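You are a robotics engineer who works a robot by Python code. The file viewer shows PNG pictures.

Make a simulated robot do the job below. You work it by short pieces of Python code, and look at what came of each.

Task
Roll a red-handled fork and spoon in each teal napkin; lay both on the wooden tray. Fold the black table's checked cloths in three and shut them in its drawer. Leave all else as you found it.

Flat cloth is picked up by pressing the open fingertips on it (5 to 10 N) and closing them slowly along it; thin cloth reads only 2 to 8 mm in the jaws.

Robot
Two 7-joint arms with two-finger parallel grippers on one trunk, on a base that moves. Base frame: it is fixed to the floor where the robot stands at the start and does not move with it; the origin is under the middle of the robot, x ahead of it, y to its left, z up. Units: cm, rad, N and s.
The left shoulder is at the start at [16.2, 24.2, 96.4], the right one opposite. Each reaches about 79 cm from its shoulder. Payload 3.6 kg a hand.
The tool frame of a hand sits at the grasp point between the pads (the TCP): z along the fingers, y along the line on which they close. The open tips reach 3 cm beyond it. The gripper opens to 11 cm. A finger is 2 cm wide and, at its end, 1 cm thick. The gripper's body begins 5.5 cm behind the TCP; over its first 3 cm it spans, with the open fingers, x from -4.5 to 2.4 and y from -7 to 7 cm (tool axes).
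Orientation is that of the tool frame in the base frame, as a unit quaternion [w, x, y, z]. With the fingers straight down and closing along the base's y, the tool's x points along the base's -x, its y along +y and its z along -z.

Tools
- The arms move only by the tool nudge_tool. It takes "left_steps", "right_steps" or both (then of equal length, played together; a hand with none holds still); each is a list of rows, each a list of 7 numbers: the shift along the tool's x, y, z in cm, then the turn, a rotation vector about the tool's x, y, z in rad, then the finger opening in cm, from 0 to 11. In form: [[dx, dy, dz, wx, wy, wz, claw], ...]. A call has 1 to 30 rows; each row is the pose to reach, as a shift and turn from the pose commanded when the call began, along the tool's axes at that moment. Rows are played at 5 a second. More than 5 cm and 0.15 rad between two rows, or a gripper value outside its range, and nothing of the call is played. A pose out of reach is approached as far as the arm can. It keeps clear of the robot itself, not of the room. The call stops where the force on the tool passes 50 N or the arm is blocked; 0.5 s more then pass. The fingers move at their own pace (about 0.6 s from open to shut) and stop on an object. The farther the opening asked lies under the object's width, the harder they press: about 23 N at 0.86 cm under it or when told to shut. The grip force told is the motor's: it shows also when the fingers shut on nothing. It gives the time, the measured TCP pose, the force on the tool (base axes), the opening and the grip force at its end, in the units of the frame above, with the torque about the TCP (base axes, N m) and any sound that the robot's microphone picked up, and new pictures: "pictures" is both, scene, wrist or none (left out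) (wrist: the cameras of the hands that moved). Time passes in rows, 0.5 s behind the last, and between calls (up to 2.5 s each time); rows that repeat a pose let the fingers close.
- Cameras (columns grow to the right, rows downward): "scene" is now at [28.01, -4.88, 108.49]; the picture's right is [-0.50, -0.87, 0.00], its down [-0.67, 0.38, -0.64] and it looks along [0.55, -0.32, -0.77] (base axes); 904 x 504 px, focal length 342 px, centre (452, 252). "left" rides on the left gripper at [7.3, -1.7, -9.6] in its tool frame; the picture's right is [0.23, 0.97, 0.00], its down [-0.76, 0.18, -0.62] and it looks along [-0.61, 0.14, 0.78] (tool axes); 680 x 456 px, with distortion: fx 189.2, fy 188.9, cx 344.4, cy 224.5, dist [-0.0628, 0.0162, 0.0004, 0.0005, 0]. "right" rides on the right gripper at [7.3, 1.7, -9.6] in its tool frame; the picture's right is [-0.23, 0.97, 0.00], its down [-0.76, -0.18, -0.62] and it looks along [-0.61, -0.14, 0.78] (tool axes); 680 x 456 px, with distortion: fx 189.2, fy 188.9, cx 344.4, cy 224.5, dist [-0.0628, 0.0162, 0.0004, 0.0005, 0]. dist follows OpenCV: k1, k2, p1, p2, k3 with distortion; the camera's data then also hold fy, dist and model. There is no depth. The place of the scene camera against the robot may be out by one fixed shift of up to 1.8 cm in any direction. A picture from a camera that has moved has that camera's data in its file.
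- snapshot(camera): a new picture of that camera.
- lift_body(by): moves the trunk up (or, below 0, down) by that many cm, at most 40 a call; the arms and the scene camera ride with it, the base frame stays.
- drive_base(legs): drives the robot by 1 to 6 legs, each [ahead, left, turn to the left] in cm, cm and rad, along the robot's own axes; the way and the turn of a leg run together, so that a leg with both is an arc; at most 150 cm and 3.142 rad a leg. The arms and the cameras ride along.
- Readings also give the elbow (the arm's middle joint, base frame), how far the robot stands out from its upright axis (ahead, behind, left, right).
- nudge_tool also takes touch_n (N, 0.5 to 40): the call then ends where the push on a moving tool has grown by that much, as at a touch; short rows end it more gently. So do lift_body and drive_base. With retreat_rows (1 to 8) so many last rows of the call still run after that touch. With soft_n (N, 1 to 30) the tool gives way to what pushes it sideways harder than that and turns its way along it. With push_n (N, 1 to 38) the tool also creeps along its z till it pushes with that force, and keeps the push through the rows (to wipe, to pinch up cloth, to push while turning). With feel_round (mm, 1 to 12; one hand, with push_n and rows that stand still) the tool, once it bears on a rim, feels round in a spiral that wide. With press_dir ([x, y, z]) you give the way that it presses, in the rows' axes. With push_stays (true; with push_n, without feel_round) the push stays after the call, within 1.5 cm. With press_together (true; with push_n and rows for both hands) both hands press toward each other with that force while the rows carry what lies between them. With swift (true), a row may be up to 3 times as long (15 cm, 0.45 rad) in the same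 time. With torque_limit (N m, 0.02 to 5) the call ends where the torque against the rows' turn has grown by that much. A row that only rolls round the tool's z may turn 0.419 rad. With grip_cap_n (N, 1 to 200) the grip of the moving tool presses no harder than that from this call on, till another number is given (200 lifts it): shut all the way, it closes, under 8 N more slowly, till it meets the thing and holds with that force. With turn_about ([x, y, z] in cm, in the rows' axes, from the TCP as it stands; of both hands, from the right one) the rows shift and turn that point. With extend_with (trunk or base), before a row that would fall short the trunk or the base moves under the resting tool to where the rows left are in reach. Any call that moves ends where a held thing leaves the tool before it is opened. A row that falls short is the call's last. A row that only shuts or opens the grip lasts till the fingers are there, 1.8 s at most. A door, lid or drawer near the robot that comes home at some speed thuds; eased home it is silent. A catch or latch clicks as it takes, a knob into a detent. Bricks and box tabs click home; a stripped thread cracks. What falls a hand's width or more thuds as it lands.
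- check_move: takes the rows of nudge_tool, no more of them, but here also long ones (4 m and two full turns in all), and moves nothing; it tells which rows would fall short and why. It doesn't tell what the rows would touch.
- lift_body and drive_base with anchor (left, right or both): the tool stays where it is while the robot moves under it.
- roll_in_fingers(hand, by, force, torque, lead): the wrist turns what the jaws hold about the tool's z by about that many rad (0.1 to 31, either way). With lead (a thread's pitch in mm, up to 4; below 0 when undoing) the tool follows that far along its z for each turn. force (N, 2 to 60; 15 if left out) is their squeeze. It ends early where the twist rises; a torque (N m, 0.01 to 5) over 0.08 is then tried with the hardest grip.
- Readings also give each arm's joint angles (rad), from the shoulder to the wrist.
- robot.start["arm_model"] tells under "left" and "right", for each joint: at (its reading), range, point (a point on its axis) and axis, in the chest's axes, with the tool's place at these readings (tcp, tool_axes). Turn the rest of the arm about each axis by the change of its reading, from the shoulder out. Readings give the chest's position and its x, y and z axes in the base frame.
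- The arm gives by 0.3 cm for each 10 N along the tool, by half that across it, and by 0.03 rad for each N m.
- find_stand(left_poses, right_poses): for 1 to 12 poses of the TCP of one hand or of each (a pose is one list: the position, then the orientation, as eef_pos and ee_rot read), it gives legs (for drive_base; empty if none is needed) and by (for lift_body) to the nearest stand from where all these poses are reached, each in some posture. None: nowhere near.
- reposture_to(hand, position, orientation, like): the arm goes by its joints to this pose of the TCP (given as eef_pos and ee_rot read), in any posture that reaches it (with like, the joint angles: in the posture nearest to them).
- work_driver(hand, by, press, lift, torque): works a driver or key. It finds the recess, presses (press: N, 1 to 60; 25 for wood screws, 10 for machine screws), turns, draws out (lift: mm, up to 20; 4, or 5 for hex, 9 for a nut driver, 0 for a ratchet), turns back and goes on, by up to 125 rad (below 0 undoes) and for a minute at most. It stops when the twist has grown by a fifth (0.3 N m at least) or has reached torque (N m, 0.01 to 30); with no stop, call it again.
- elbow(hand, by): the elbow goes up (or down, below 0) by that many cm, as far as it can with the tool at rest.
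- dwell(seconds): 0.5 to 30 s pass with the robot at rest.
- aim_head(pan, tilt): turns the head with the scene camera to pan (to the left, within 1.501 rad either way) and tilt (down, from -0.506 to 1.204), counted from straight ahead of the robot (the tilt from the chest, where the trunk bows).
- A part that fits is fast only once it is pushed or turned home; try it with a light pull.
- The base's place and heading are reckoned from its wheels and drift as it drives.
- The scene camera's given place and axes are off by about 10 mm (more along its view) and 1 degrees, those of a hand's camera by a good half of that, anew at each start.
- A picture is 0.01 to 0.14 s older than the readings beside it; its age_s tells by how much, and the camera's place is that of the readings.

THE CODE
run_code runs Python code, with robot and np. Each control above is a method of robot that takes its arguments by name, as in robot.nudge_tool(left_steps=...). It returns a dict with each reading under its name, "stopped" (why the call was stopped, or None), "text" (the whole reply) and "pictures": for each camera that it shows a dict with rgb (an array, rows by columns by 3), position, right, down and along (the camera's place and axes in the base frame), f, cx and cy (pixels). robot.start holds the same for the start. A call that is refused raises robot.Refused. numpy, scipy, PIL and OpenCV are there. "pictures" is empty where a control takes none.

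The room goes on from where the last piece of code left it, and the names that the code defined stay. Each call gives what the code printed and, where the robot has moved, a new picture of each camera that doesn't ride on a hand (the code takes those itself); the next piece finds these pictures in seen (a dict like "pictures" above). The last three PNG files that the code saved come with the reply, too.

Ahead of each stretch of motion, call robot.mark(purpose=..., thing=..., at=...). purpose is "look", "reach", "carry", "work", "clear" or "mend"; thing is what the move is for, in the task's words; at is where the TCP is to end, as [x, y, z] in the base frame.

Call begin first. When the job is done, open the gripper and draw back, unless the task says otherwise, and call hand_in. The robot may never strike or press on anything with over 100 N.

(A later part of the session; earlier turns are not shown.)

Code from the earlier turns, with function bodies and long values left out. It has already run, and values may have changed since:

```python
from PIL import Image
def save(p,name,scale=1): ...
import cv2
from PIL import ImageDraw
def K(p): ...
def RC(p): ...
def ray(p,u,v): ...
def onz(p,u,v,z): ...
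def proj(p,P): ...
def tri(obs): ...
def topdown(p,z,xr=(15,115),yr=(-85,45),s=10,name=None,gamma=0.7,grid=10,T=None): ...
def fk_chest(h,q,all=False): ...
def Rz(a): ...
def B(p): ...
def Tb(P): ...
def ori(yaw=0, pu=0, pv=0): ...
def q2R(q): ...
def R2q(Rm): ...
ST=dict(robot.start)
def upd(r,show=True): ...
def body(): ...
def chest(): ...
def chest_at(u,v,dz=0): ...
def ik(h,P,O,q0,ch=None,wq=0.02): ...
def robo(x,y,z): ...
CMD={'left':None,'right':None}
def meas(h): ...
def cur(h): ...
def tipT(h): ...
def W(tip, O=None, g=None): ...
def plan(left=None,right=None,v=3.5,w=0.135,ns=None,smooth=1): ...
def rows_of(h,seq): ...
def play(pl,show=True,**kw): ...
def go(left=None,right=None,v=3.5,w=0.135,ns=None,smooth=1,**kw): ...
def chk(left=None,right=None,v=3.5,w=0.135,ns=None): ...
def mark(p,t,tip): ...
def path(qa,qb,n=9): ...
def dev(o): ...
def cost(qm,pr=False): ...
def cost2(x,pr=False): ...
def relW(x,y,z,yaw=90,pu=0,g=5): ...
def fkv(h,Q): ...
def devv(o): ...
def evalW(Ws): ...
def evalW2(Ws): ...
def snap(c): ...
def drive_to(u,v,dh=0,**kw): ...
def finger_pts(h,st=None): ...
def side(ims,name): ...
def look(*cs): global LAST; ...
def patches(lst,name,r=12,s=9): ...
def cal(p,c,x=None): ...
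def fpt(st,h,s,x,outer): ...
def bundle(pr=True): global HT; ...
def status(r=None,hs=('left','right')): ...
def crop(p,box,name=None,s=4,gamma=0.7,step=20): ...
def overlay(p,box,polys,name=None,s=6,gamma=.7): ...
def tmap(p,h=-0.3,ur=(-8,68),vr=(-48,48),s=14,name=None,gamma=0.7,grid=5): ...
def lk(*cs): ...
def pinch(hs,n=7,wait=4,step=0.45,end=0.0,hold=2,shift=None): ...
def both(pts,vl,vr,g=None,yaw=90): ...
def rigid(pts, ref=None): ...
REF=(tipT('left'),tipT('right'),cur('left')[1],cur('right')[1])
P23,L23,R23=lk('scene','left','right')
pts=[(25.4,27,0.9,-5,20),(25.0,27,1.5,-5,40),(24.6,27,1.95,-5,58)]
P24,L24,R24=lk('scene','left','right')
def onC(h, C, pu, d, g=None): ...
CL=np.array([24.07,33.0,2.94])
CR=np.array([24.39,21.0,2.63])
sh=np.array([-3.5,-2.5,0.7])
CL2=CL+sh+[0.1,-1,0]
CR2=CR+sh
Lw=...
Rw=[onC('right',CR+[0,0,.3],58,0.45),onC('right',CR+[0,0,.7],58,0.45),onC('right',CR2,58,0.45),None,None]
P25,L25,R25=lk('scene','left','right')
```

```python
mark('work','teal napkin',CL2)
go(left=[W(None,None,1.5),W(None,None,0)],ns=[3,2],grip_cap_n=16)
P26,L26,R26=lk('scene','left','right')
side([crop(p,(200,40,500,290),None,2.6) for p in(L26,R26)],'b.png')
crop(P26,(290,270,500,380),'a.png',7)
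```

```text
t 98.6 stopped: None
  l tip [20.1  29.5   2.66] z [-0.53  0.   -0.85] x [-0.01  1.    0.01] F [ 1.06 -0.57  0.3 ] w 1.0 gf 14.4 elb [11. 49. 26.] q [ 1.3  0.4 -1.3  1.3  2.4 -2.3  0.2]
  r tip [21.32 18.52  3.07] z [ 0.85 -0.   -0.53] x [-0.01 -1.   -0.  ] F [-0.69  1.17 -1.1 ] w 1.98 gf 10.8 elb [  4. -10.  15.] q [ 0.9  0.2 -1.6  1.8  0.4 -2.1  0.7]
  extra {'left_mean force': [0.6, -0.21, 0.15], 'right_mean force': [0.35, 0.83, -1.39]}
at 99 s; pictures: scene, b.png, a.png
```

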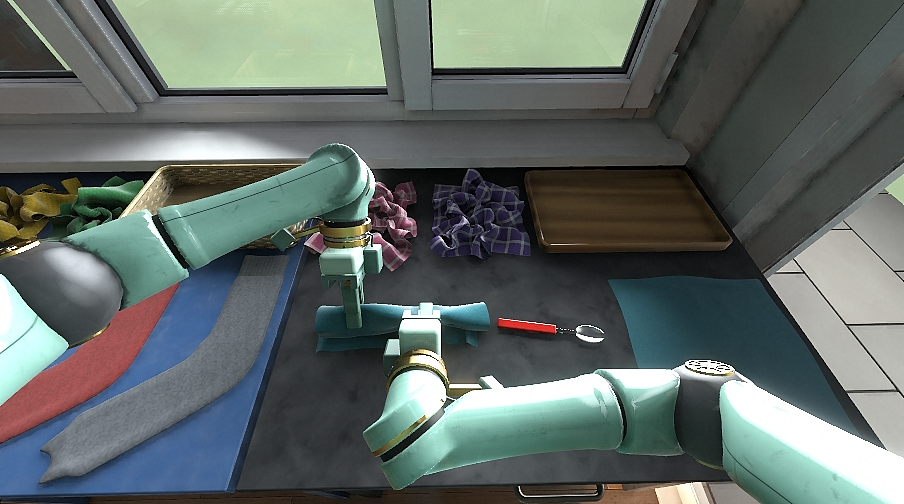

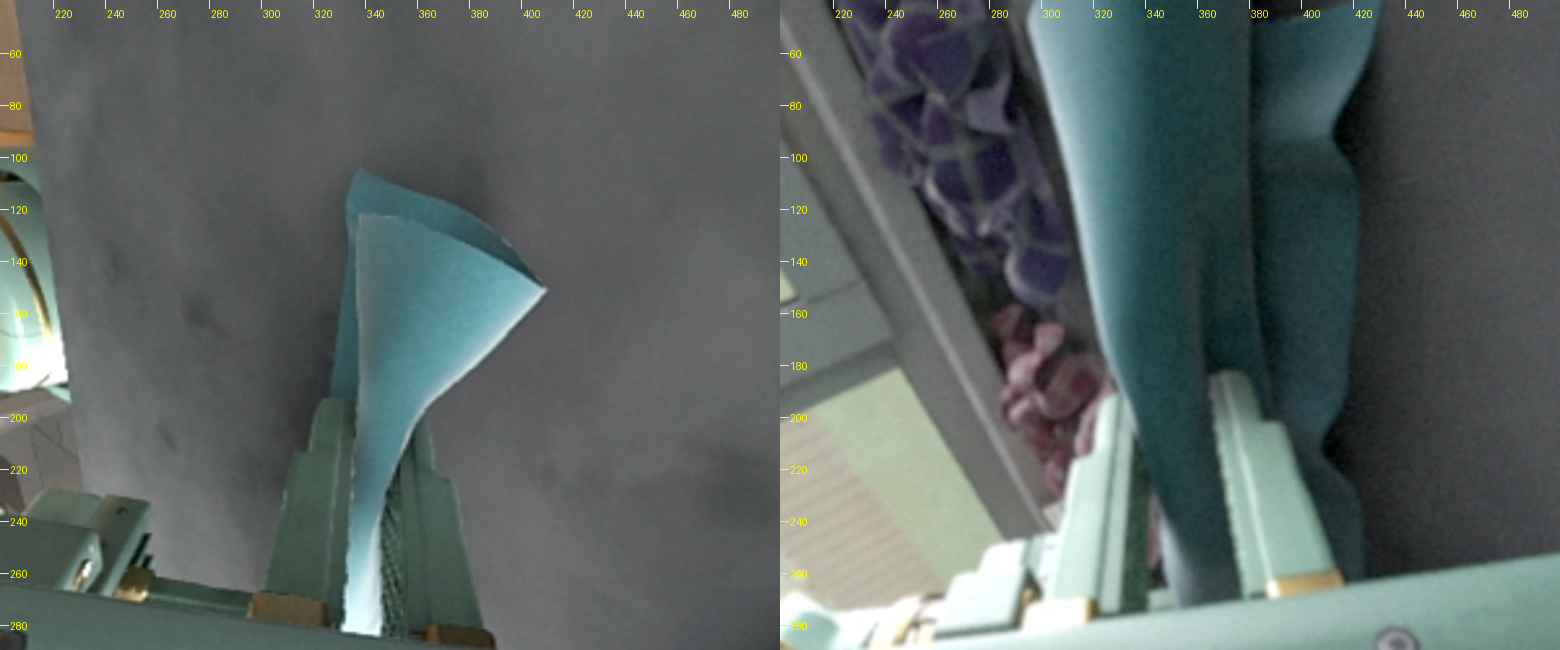

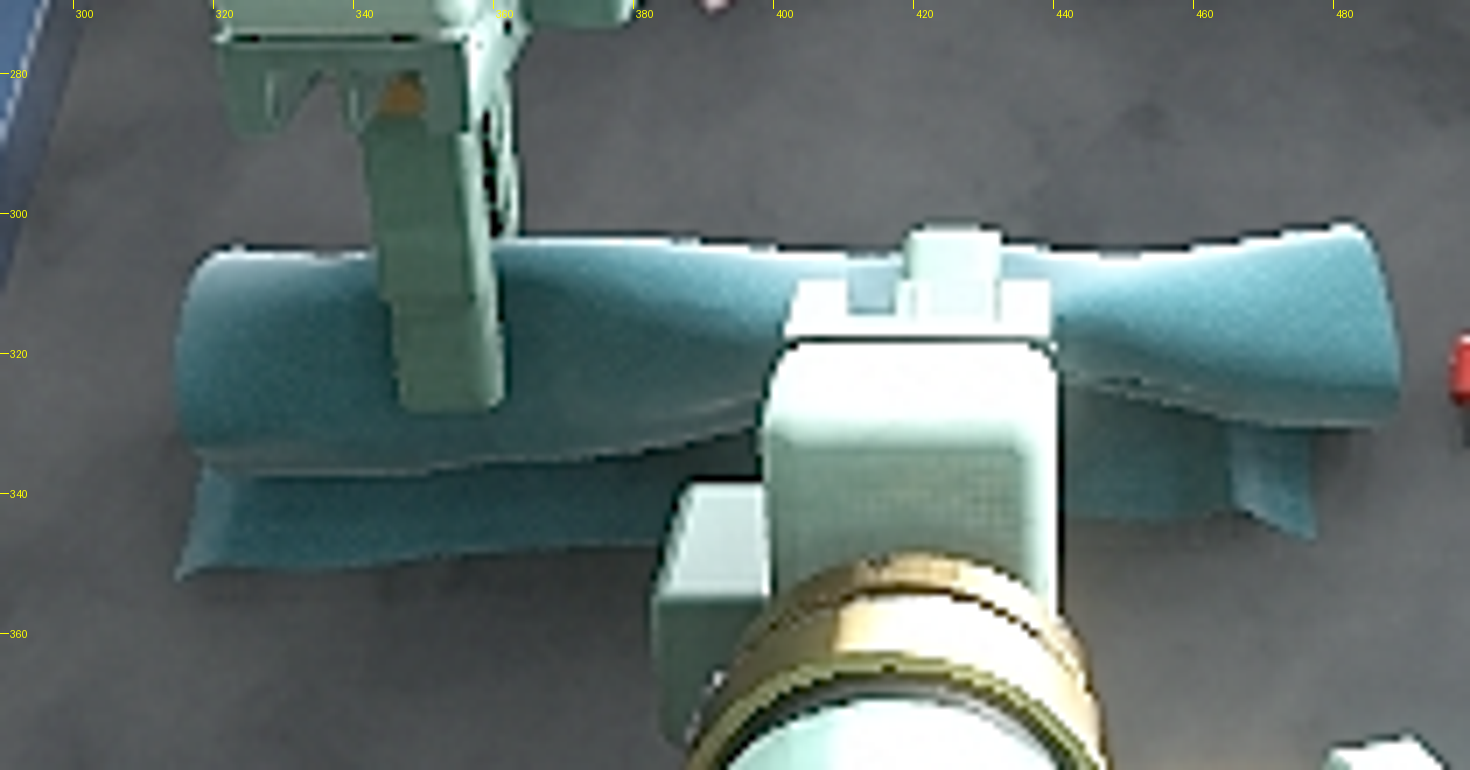

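```python
Lw=[None,None,onC('left',CL2,13,1.0),onC('left',CL2+[-.5,0,0],58,1.0)]
Rw=[onC('right',CR2,58,0.45,3.6),onC('right',CR2,54,-2.8,4.2),onC('right',CR2+[-.3,0.5,0],12,-3.3,5.4),onC('right',CR2+[-.5,1,0],-32,-2.8,5.4)]
chk(left=Lw,right=Rw)
go(left=Lw,right=Rw,v=[1,1.6,2,2],ns=[2,0,0,0],w=.14)
P27,L27,R27=lk('scene','left','right')
side([crop(p,(200,20,500,290),None,2.6) for p in(L27,R27)],'b.png')
crop(P27,(290,270,500,380),'a.png',7)
```

```text
14 rows: every row is in reach
t 102.7 stopped: None
  l tip [20.95 29.4   2.94] z [ 0.85 -0.   -0.53] x [0. 1. 0.] F [-0.17 -0.14 -0.1 ] w 1.0 gf 14.4 elb [-1. 58. 18.] q [ 0.8  0.7 -1.5  2.2  0.1 -1.8  0.6]
  r tip [22.01 19.47  5.71] z [-0.53  0.   -0.85] x [-0. -1.  0.] F [-1.02 -0.04  0.1 ] w 5.5 gf 0.0 elb [12.  1. 27.] q [ 1.3 -0.2 -1.1  0.7  2.2 -2.5  0.3]
at 103 s; pictures: scene, b.png, a.png
```

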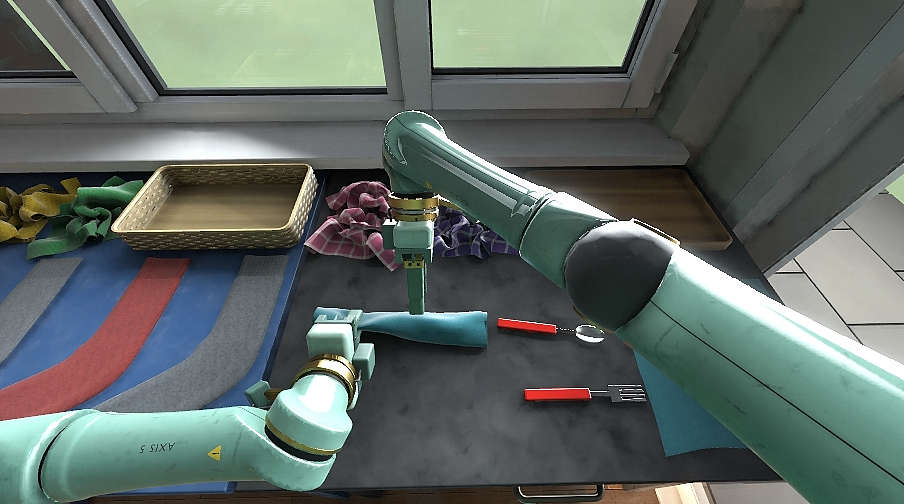

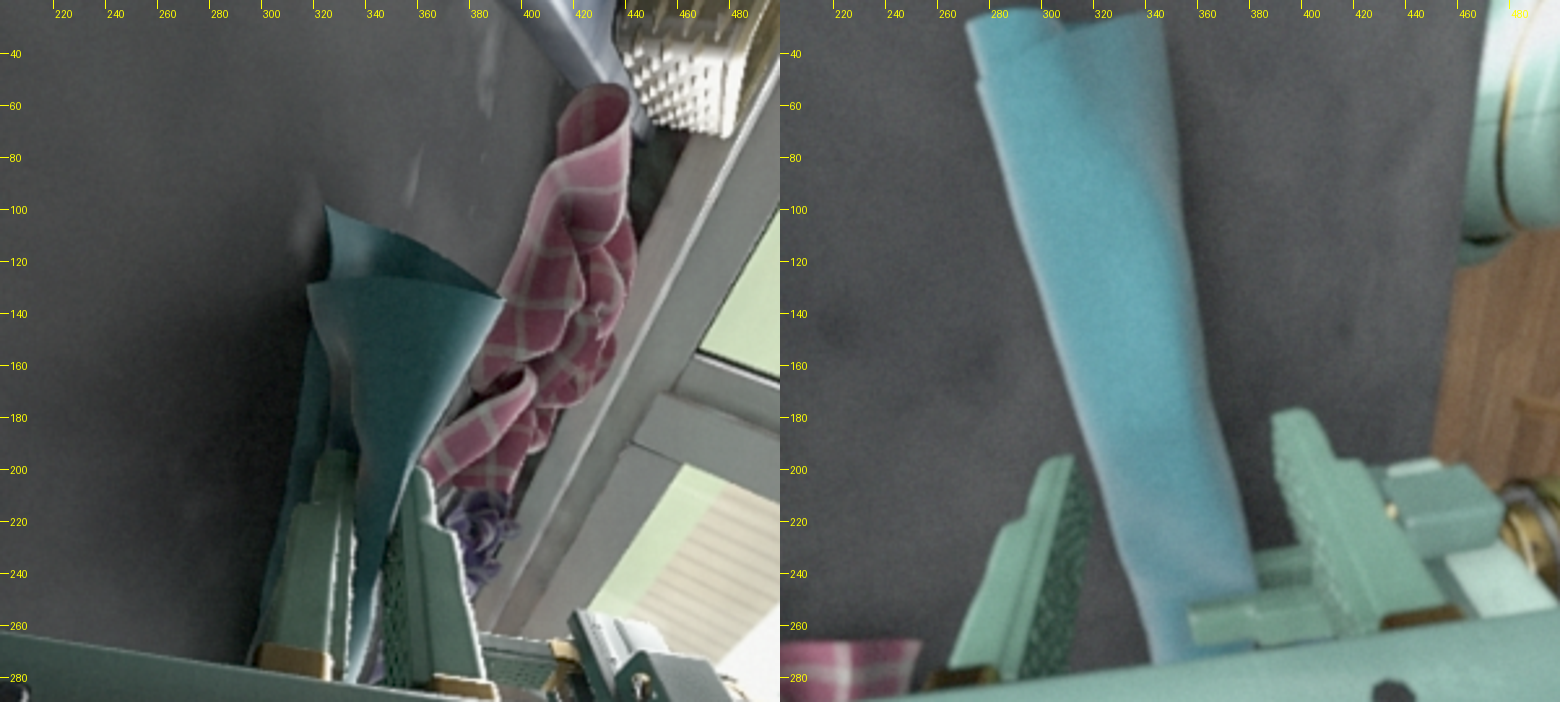

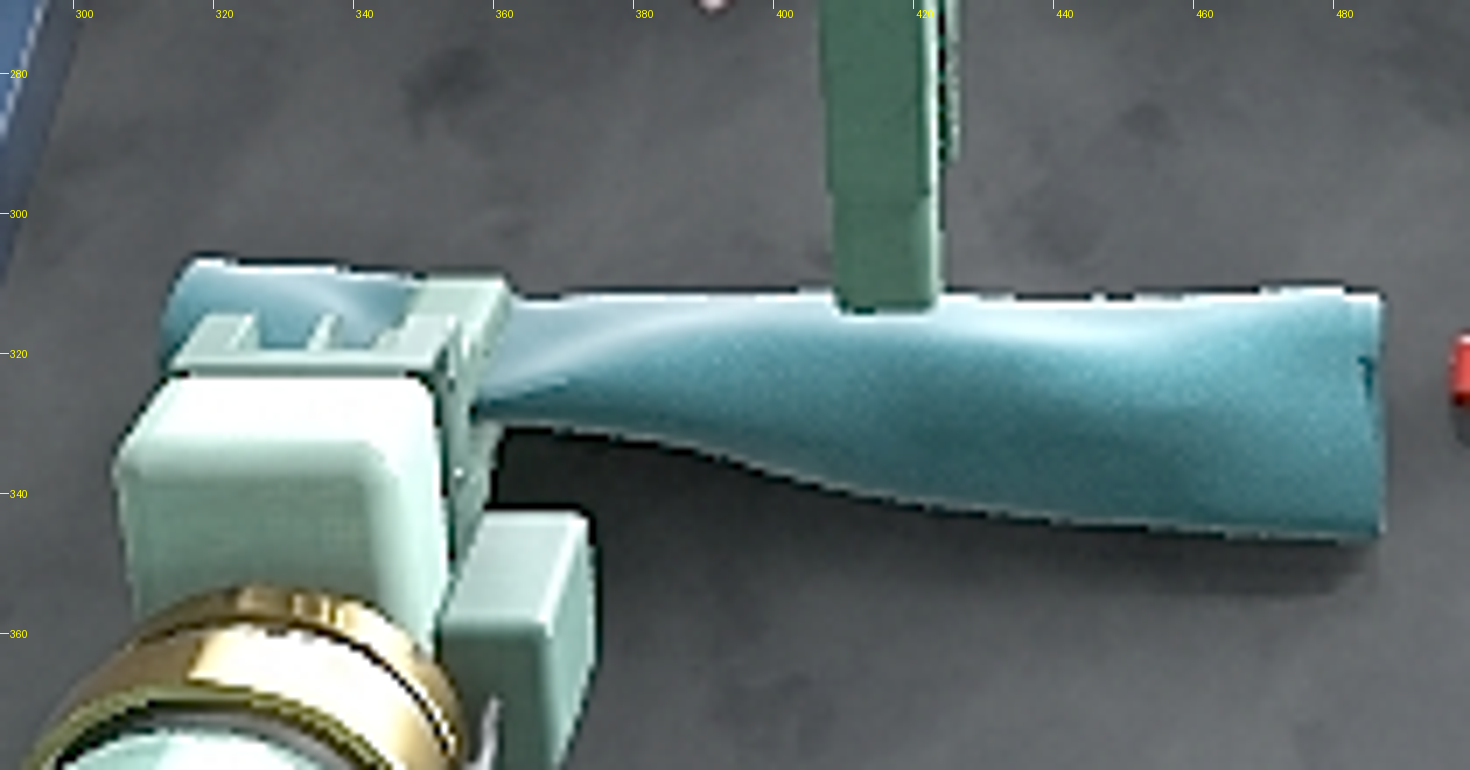

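```python
def tealmask(p):
    a=p['rgb'].astype(float); hsv=cv2.cvtColor(p['rgb'].astype('uint8'),cv2.COLOR_RGB2HSV).astype(float)
    return (hsv[...,0]>86)&(hsv[...,0]<104)&(hsv[...,1]>45)
def section(ps,v,ur=(14,28),hr=(-1,9),s=50,name=None):
    us=np.arange(ur[0],ur[1],1/s); hs=np.arange(hr[1],hr[0],-1/s); H,U=np.meshgrid(hs,us,indexing='ij')
    P=B(np.stack([U.ravel(),np.full(U.size,v),H.ravel()],1)); ims=[]
    for p in ps:
        uv=proj(p,P).astype('float32'); a=((p['rgb']/255)**.7*255).astype('uint8')
        ims.append(cv2.remap(a,uv[:,0].reshape(U.shape),uv[:,1].reshape(U.shape),cv2.INTER_LINEAR).astype(float))
    im=Image.fromarray(np.mean(ims,0).astype('uint8')); d=ImageDraw.Draw(im,'RGBA')
    for u in range(int(ur[0]),int(ur[1])): d.line([(u-ur[0])*s,0,(u-ur[0])*s,im.height],fill=(255,255,0,70)); d.text(((u-ur[0])*s+2,2),str(u),fill='yellow')
    for h in range(int(hr[0]),int(hr[1])): d.line([0,(hr[1]-h)*s,im.width,(hr[1]-h)*s],fill=(255,255,0,70)); d.text((2,(hr[1]-h)*s),str(h),fill='yellow')
    if name: im.save(name)
    return im
side([section([P27,R27],17.5),section([P27,R27],14)],'a.png')
```

```text
at 103 s; pictures: a.png
```

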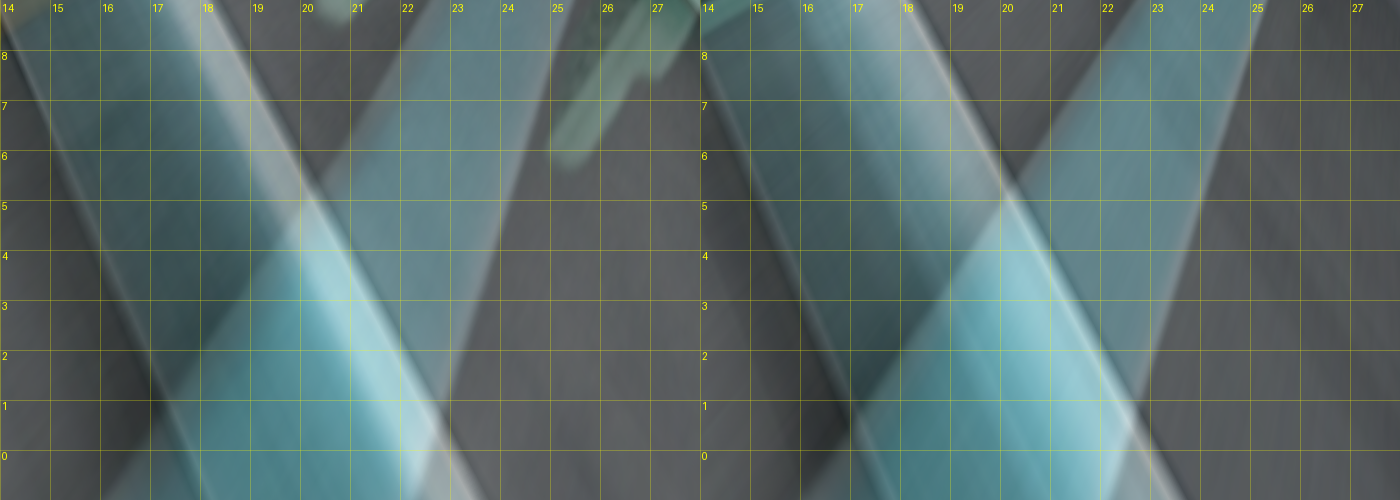

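```python
mark('clear','teal napkin',(14,40,8))
Lw=[W((20.7,29.4,2.25),ori(-90,58),0),W((20.6,29.4,2.3),None,2.2),W((17.6,29.6,3.4),ori(-90,55),3),W((15,36,7),ori(-90,25),3.4)]
Rw=[None,None,W((21.3,20,5.8),ori(90,-22),6.5),W((20.3,20.5,5.5),ori(90,0),7)]
go(left=Lw,right=Rw,v=[0.5,1,1.5,3],ns=[0,2,0,0])
P28,L28,R28=lk('scene','left','right')
side([crop(p,(200,20,500,290),None,2.6) for p in(L28,R28)],'b.png')
side([section([P28,R28],14),section([P28,L28],33)],'a.png')
```

```text
t 106.5 stopped: None
  l tip [14.98 35.96  6.96] z [ 0.42  0.   -0.91] x [0. 1. 0.] F [0.17 0.14 0.  ] w 3.35 gf 0.1 elb [-2. 64. 24.] q [ 0.8  0.9 -1.2  2.5  1.2 -2.   0.4]
  r tip [20.47 20.46  5.46] z [ 0.  0. -1.] x [-0.01 -1.   -0.  ] F [-0.07 -0.12 -0.3 ] w 7.1 gf 0.0 elb [11. -6. 23.] q [ 1.2  0.  -1.2  1.5  1.7 -2.3  0.6]
at 107 s; pictures: scene, b.png, a.png
```

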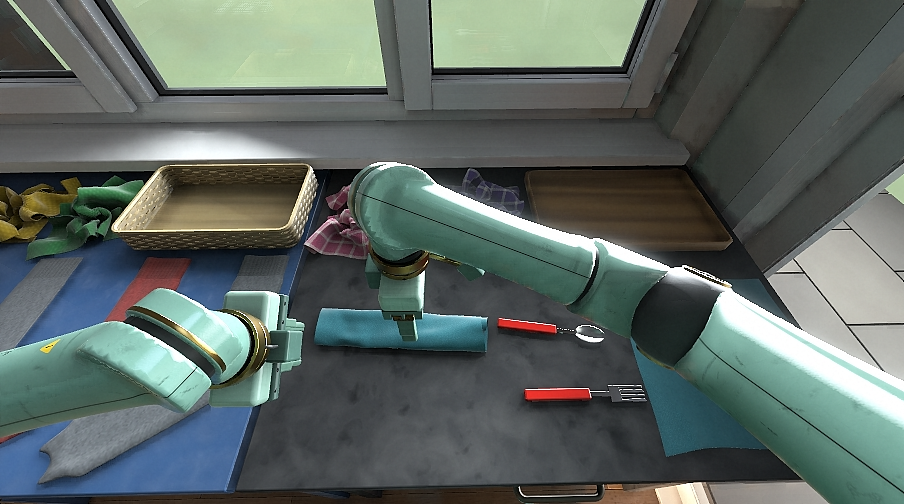

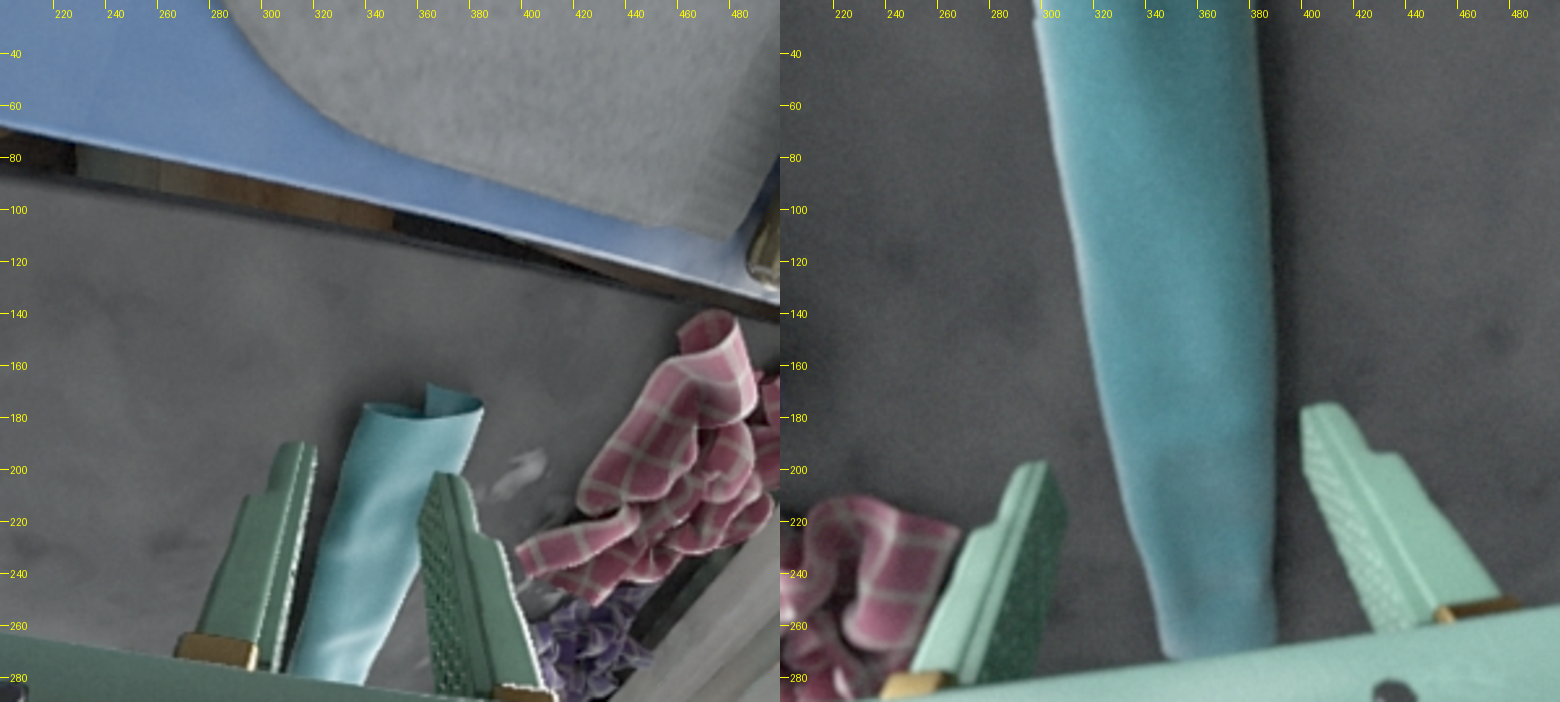

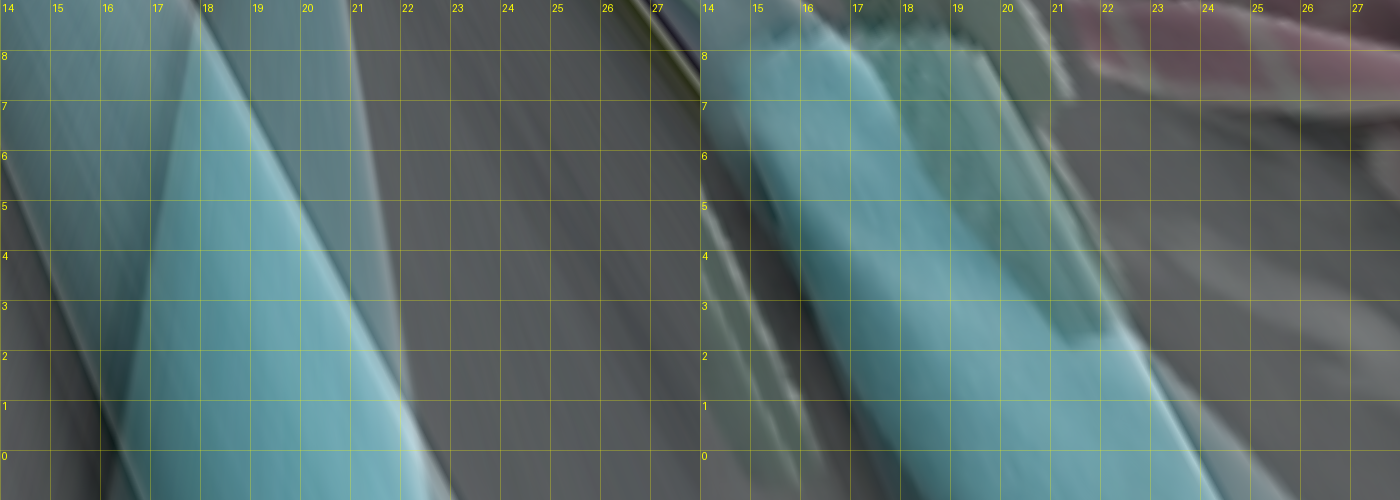

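```python
mark('reach','teal napkin',(19.55,21,0.1))
go(right=[W((19.6,21,2.5),ori(87),7),W((19.55,21,0.1))],v=[1.8,1.0],show=False)
go(right=[W(None,None,1.5),W(None,None,0)],ns=[5,2],grip_cap_n=14)
R29=lk('right')
mark('carry','teal napkin',(49.5,-21,2))
wp=[W((20,20.5,5)),W((24,12,10),ori(88,8)),W((36,-15,10),ori(90,25)),W((43.5,-21,7),ori(90,30))]
chk(right=wp+[W((49.5,-21,1.8),ori(90,33))])
go(right=wp,v=[2,3,3.5,2.5])
P30,R30=lk('scene','right')
side([crop(R29,(200,20,500,290),None,2.6),crop(R30,(150,0,500,290),None,2.6)],'b.png')
crop(P30,(500,140,760,290),'a.png',5)
```

```text
t 111.2 stopped: None
  l tip [14.98 35.96  6.96] z [ 0.42  0.   -0.91] x [0. 1. 0.] F [0.49 0.12 0.  ] w 3.35 gf 0.1 elb [-2. 64. 24.] q [ 0.8  0.9 -1.2  2.5  1.2 -2.   0.4]
  r tip [19.72 20.94  0.05] z [-0.  0. -1.] x [-0.06 -1.   -0.  ] F [-0.12  0.07 -0.2 ] w 2.2 gf 12.3 elb [ 8. -6. 20.] q [ 1.  -0.  -1.2  1.4  1.5 -2.1  0.5]
  extra {'left_mean force': [0.21, 0.03, 0.06], 'right_mean force': [-0.08, -0.01, -0.02]}
21 rows: every row is in reach
t 115.9 stopped: None
  l tip [14.97 35.94  6.97] z [ 0.42  0.   -0.91] x [0. 1. 0.] F [ 0.02 -0.1  -0.2 ] w 3.35 gf 0.1 elb [-2. 64. 24.] q [ 0.8  0.9 -1.2  2.5  1.2 -2.   0.4]
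  r tip [ 43.52 -21.18   6.81] z [ 0.5   0.   -0.87] x [-0. -1. -0.] F [ 0.39  0.51 -1.1 ] w 2.2 gf 12.2 elb [  4. -27.  24.] q [ 1.   0.7 -0.6  1.3  1.2 -1.4 -0.9]
at 116 s; pictures: scene, b.png, a.png
```

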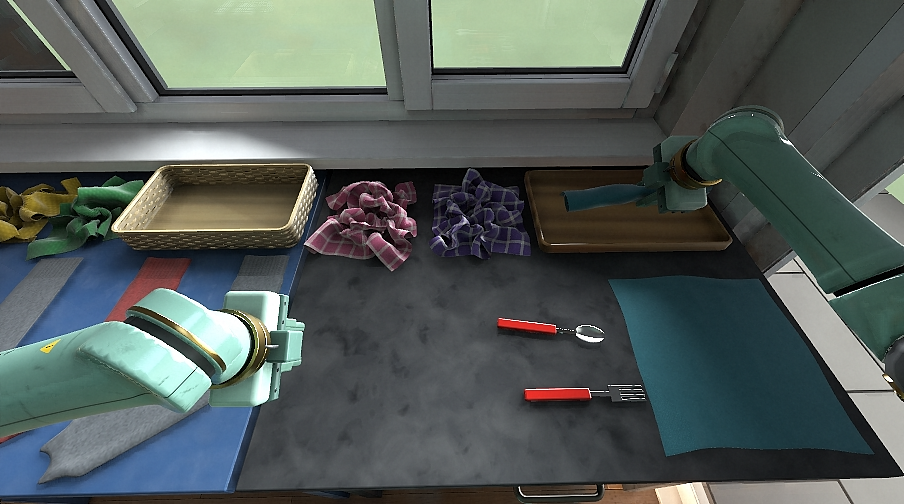

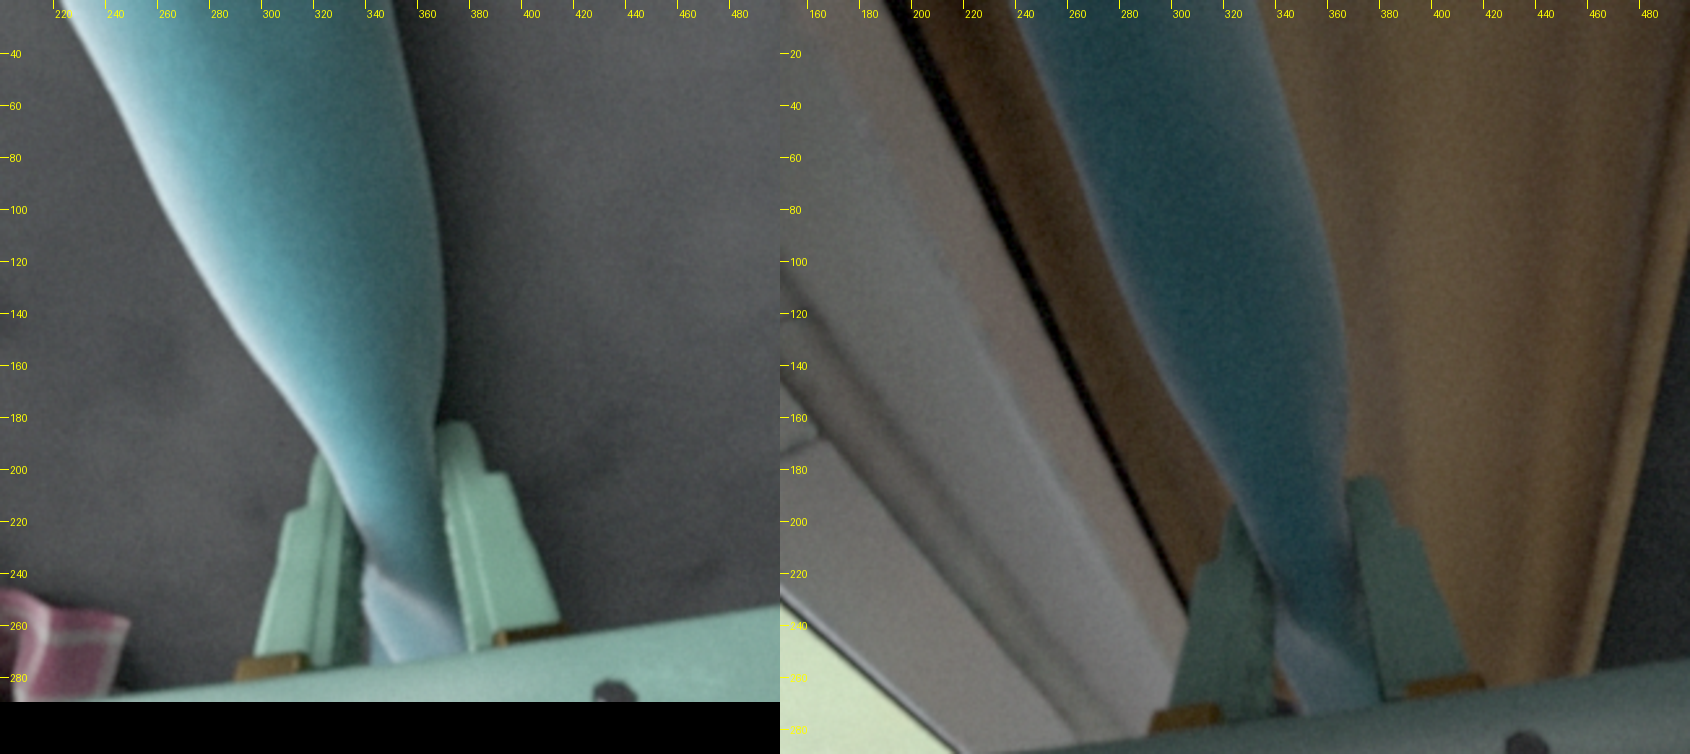

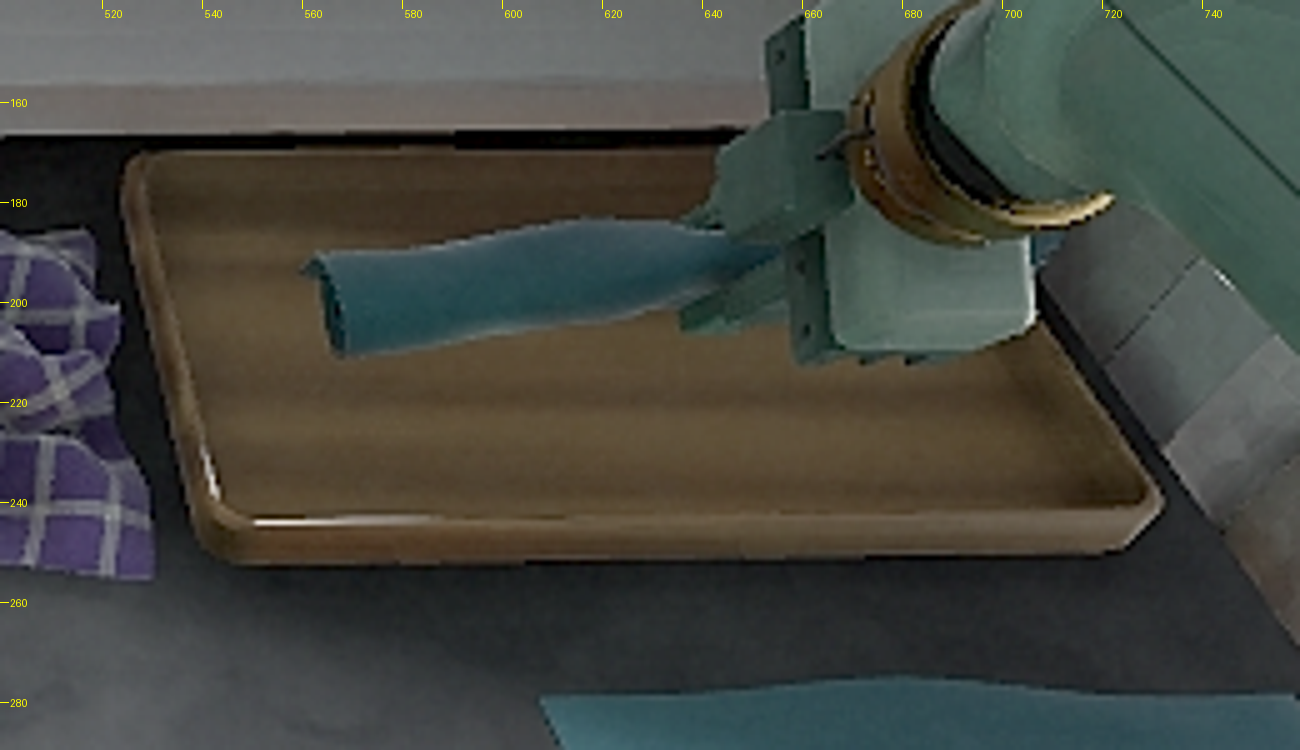

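```python
wp=[W((47,-21.6,4),ori(90,28)),W((49.6,-21.7,2.3),ori(90,27))]
chk(right=wp+[W((50.6,-21.7,0.8))])
go(right=wp,v=1.6,show=False)
go(right=[W((50.5,-21.7,1.3)),W((50.7,-21.7,0.5))],v=0.4,touch_n=2.5,smooth=0)
P31,R31=lk('scene','right')
crop(P31,(500,140,760,290),'a.png',5)
```

```text
4 rows: right hand would fall short: row 4 (row 4: the arm is stretched; short by 0.6 cm and 0.0 rad; the last pose is in reach with the trunk moved by -10.0 cm; with extend_with the robot looks for a place from which the rows are in reach)
t 118.5 stopped: None
  l tip [14.96 35.97  6.95] z [ 0.42  0.   -0.91] x [0.   1.   0.01] F [ 0.32 -0.03  0.2 ] w 3.35 gf 0.1 elb [-2. 64. 24.] q [ 0.8  0.9 -1.2  2.5  1.2 -2.   0.4]
  r tip [ 50.13 -21.85   1.34] z [ 0.45 -0.   -0.89] x [-0. -1.  0.] F [ 0.37  0.19 -1.1 ] w 2.2 gf 12.1 elb [ 13. -16.  30.] q [ 1.4  0.3 -0.6  0.2  1.1 -1.  -1.5]
  extra {'right hand out of reach, approached as far as the arm can': 'row 4 (row 4: the arm is stretched; short by 0.3 cm and 0.0 rad)'}
at 118 s; pictures: scene, a.png
```

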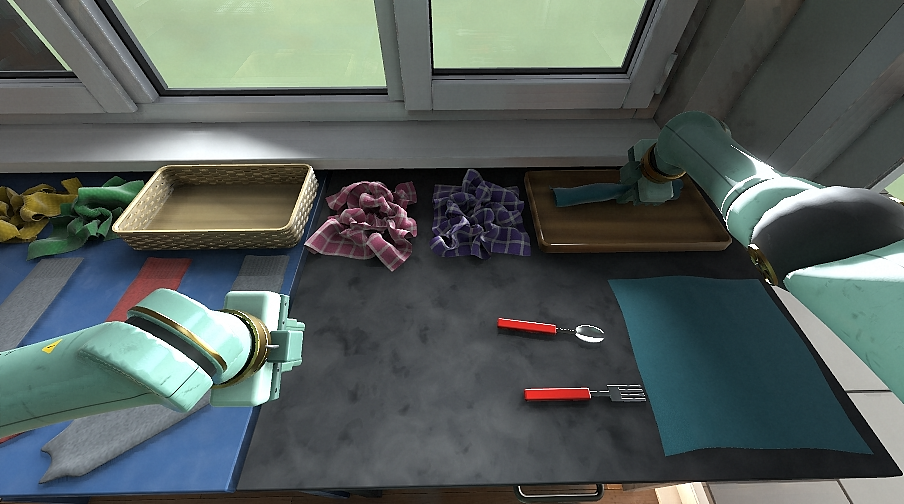

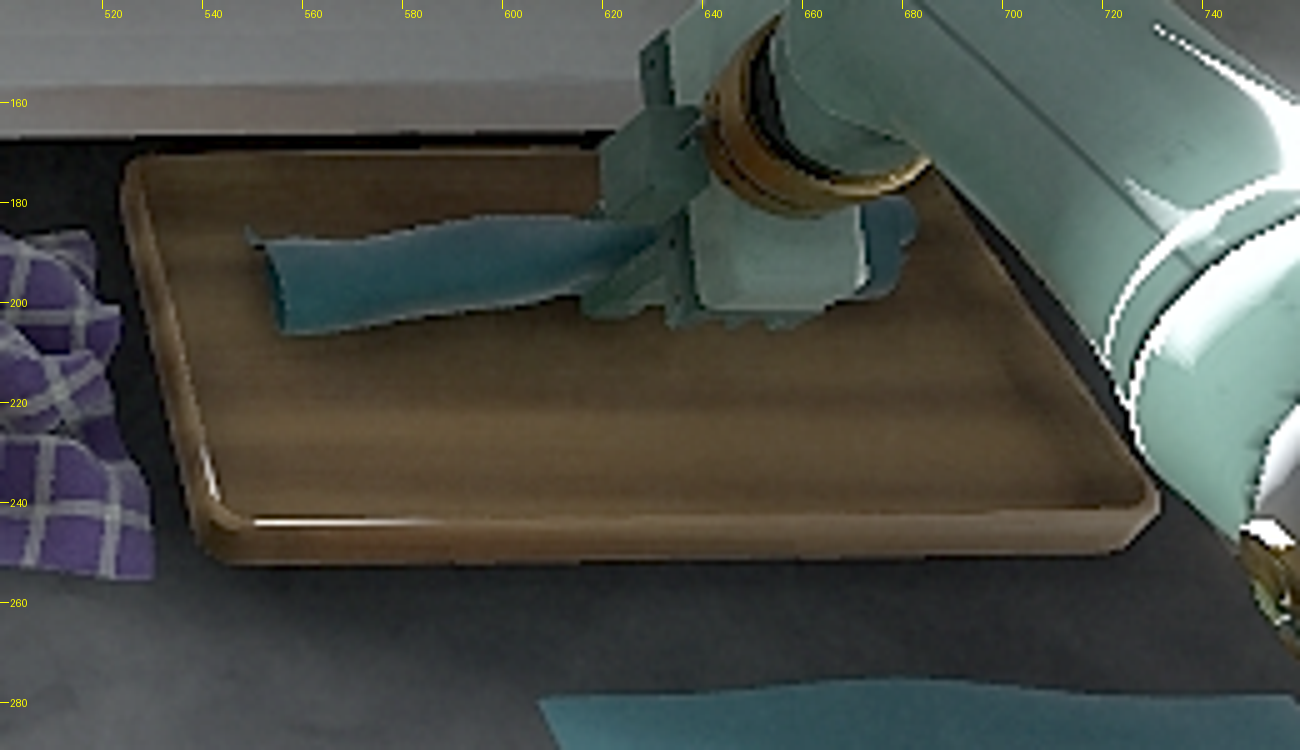

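```python
CMD['right']=None
mark('clear','teal napkin',(45,-21,8))
go(right=[W((50.0,-21.8,1.7),None,3.4),W((49.6,-21.8,2.4),None,4.8),W((47.3,-21.6,6.5),None,5.2)],ns=[2,1,0],v=2,grip_cap_n=200,show=False)
R32=lk('right')
mark('reach','red-handled fork',(9.9,-2.0,0))
go(right=[W((30,-12,9),ori(90,12),4.5),W((11,-2.5,5),ori(90),3.8),W((9.9,-2.0,2.5))],v=[4,4,1.5])
P33,R33=lk('scene','right')
side([crop(P33,(510,150,740,270),None,4),crop(R32,(150,0,500,290),None,2)],'a.png')
tmap(R33,0.6,ur=(0,26),vr=(-16,12),s=30,grid=2,name='b.png')
```

```text
t 123.1 stopped: None
  l tip [14.97 35.95  6.97] z [ 0.42  0.   -0.91] x [0. 1. 0.] F [ 0.26 -0.24  0.6 ] w 3.35 gf 0.1 elb [-2. 64. 24.] q [ 0.8  0.9 -1.2  2.5  1.2 -2.   0.4]
  r tip [ 9.94 -1.98  2.54] z [-0. -0. -1.] x [-0. -1.  0.] F [ 0.14 -0.17 -0.3 ] w 3.9 gf 0.1 elb [ -1. -29.  21.] q [ 0.8  0.8 -1.1  2.3  1.7 -2.2  0.5]
at 123 s; pictures: scene, a.png, b.png
```

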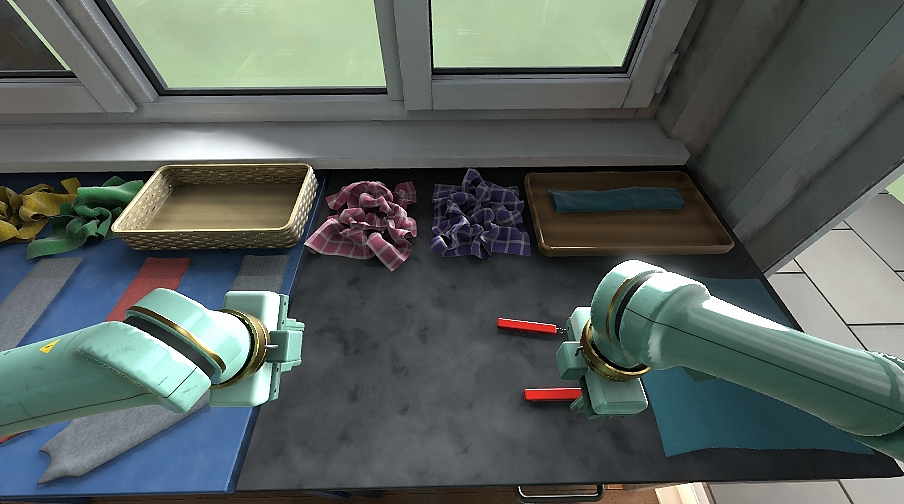

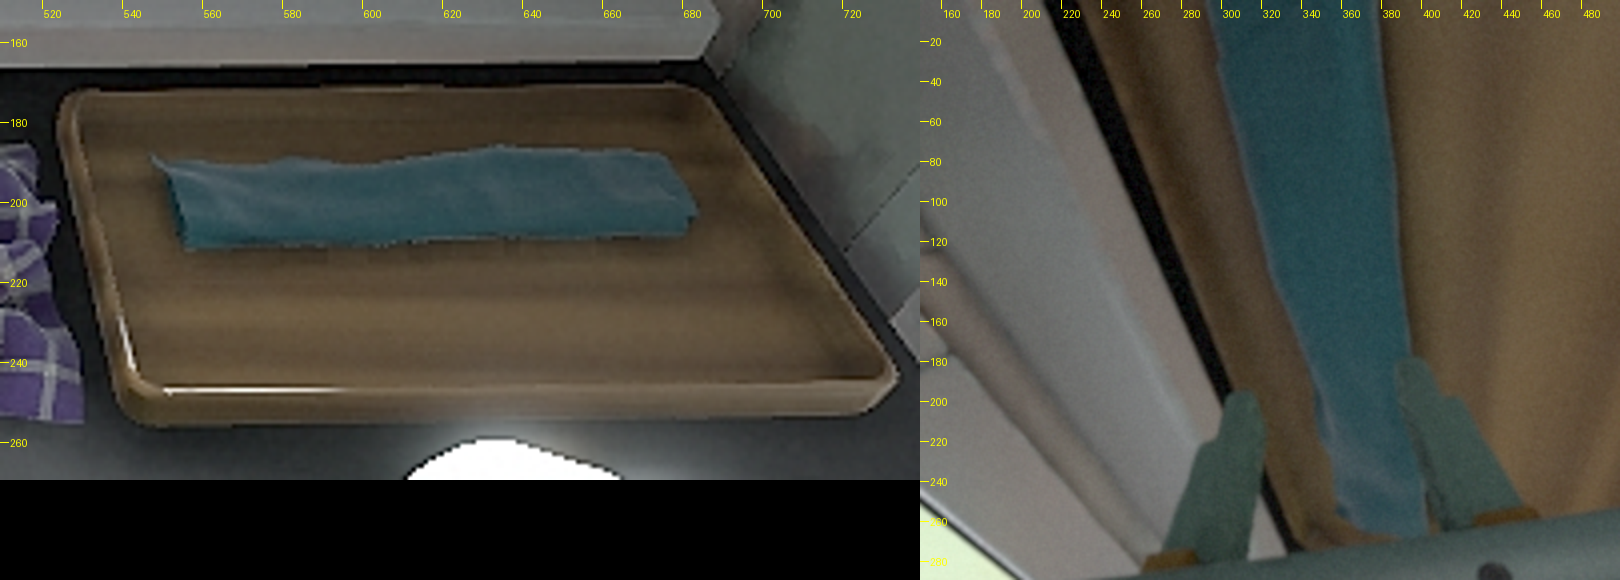

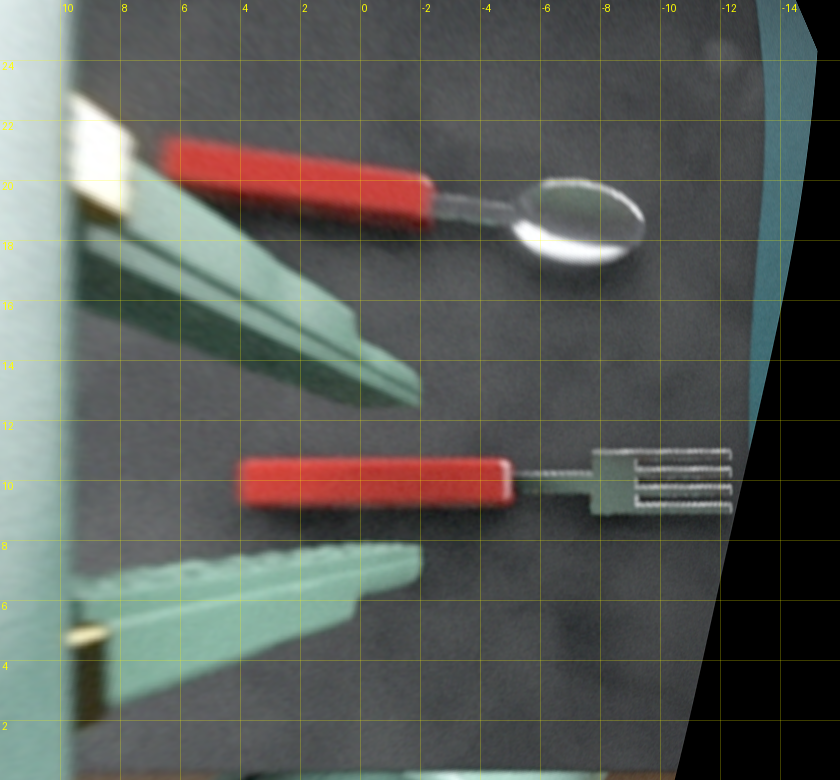

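```python
go(right=[W((9.95,-2.0,0.0),ori(90)),W(None,None,0.6),W(None,None,0.6)],v=1,ns=[0,2,2],smooth=0)
mark('carry','red-handled fork',(20.4,-24.5,0))
go(right=[W((10.5,-3,4)),W((20,-23.5,4.2)),W((20.4,-24.5,0.9))],v=[2,4,1.5],show=False)
go(right=[W((20.4,-24.5,-0.5))],v=0.4,touch_n=2,smooth=0)
placed2=tipT('right').copy(); print(ST['stands out'])
mark('clear','red-handled fork',placed2+[0,0,4])
go(right=[W(placed2+[0,0,0.05],None,2.6),W(None,None,3.0),W(placed2+[0,0,3.5],None,3.5)],ns=[2,1,2],smooth=0,show=False)
R34=lk('right')
mark('reach','red-handled spoon',(19.8,0.6,0))
go(right=[W((19.9,-0.5,4.5),ori(82),3.8),W((19.8,0.6,2.5))],v=[4,1.5])
P35,R35=lk('scene','right')
side([tmap(R34,0.7,ur=(10,32),vr=(-42,-12),s=25,grid=2),tmap(R35,0.6,ur=(10,32),vr=(-14,12),s=25,grid=2)],'a.png')
```

```text
t 125.4 stopped: None
  l tip [14.96 35.95  6.97] z [ 0.42  0.   -0.91] x [0. 1. 0.] F [ 0.22 -0.05  0.3 ] w 3.35 gf 0.1 elb [-2. 64. 24.] q [ 0.8  0.9 -1.2  2.5  1.2 -2.   0.4]
  r tip [10.01 -2.    0.1 ] z [-0. -0. -1.] x [-0. -1.  0.] F [-0.79 -1.01  3.4 ] w 1.6 gf 22.7 elb [ -2. -28.  20.] q [ 0.7  0.8 -1.1  2.2  1.6 -2.2  0.4]
  extra {'left_mean force': [0.1, -0.33, 0.3], 'right_mean force': [0.07, -0.08, 1.1]}
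t 129.6 stopped: stopped in row 4 (right hand): the force on the tool changed by as much as was asked; the commanded pose now lies on the row's line, as far along as the tool got
  l tip [14.94 35.95  6.97] z [ 0.42  0.   -0.91] x [0. 1. 0.] F [-0.07  0.29  0.4 ] w 3.35 gf 0.1 elb [-2. 64. 24.] q [ 0.8  0.9 -1.2  2.5  1.2 -2.   0.4]
  r tip [ 20.5  -24.42   0.22] z [-0. -0. -1.] x [-0. -1.  0.] F [-0.24 -0.26  1.6 ] w 1.6 gf 23.1 elb [ -6. -35.  26.] q [ 0.7  1.1 -0.7  1.7  1.7 -1.8 -0.5]
[52.0, 30.0, 55.0, 58.0]
t 133.2 stopped: None
  l tip [14.97 35.95  6.96] z [ 0.42  0.   -0.91] x [0. 1. 0.] F [-0.1  -0.02  0.  ] w 3.35 gf 0.1 elb [-2. 64. 24.] q [ 0.8  0.9 -1.2  2.5  1.2 -2.   0.4]
  r tip [19.65  0.58  2.48] z [-0.  0. -1.] x [-0.14 -0.99 -0.  ] F [ 0.02 -0.1  -0.2 ] w 3.8 gf 0.0 elb [  4. -24.  21.] q [ 1.   0.6 -1.1  1.9  1.7 -2.2  0.4]
at 133 s; pictures: scene, a.png
```

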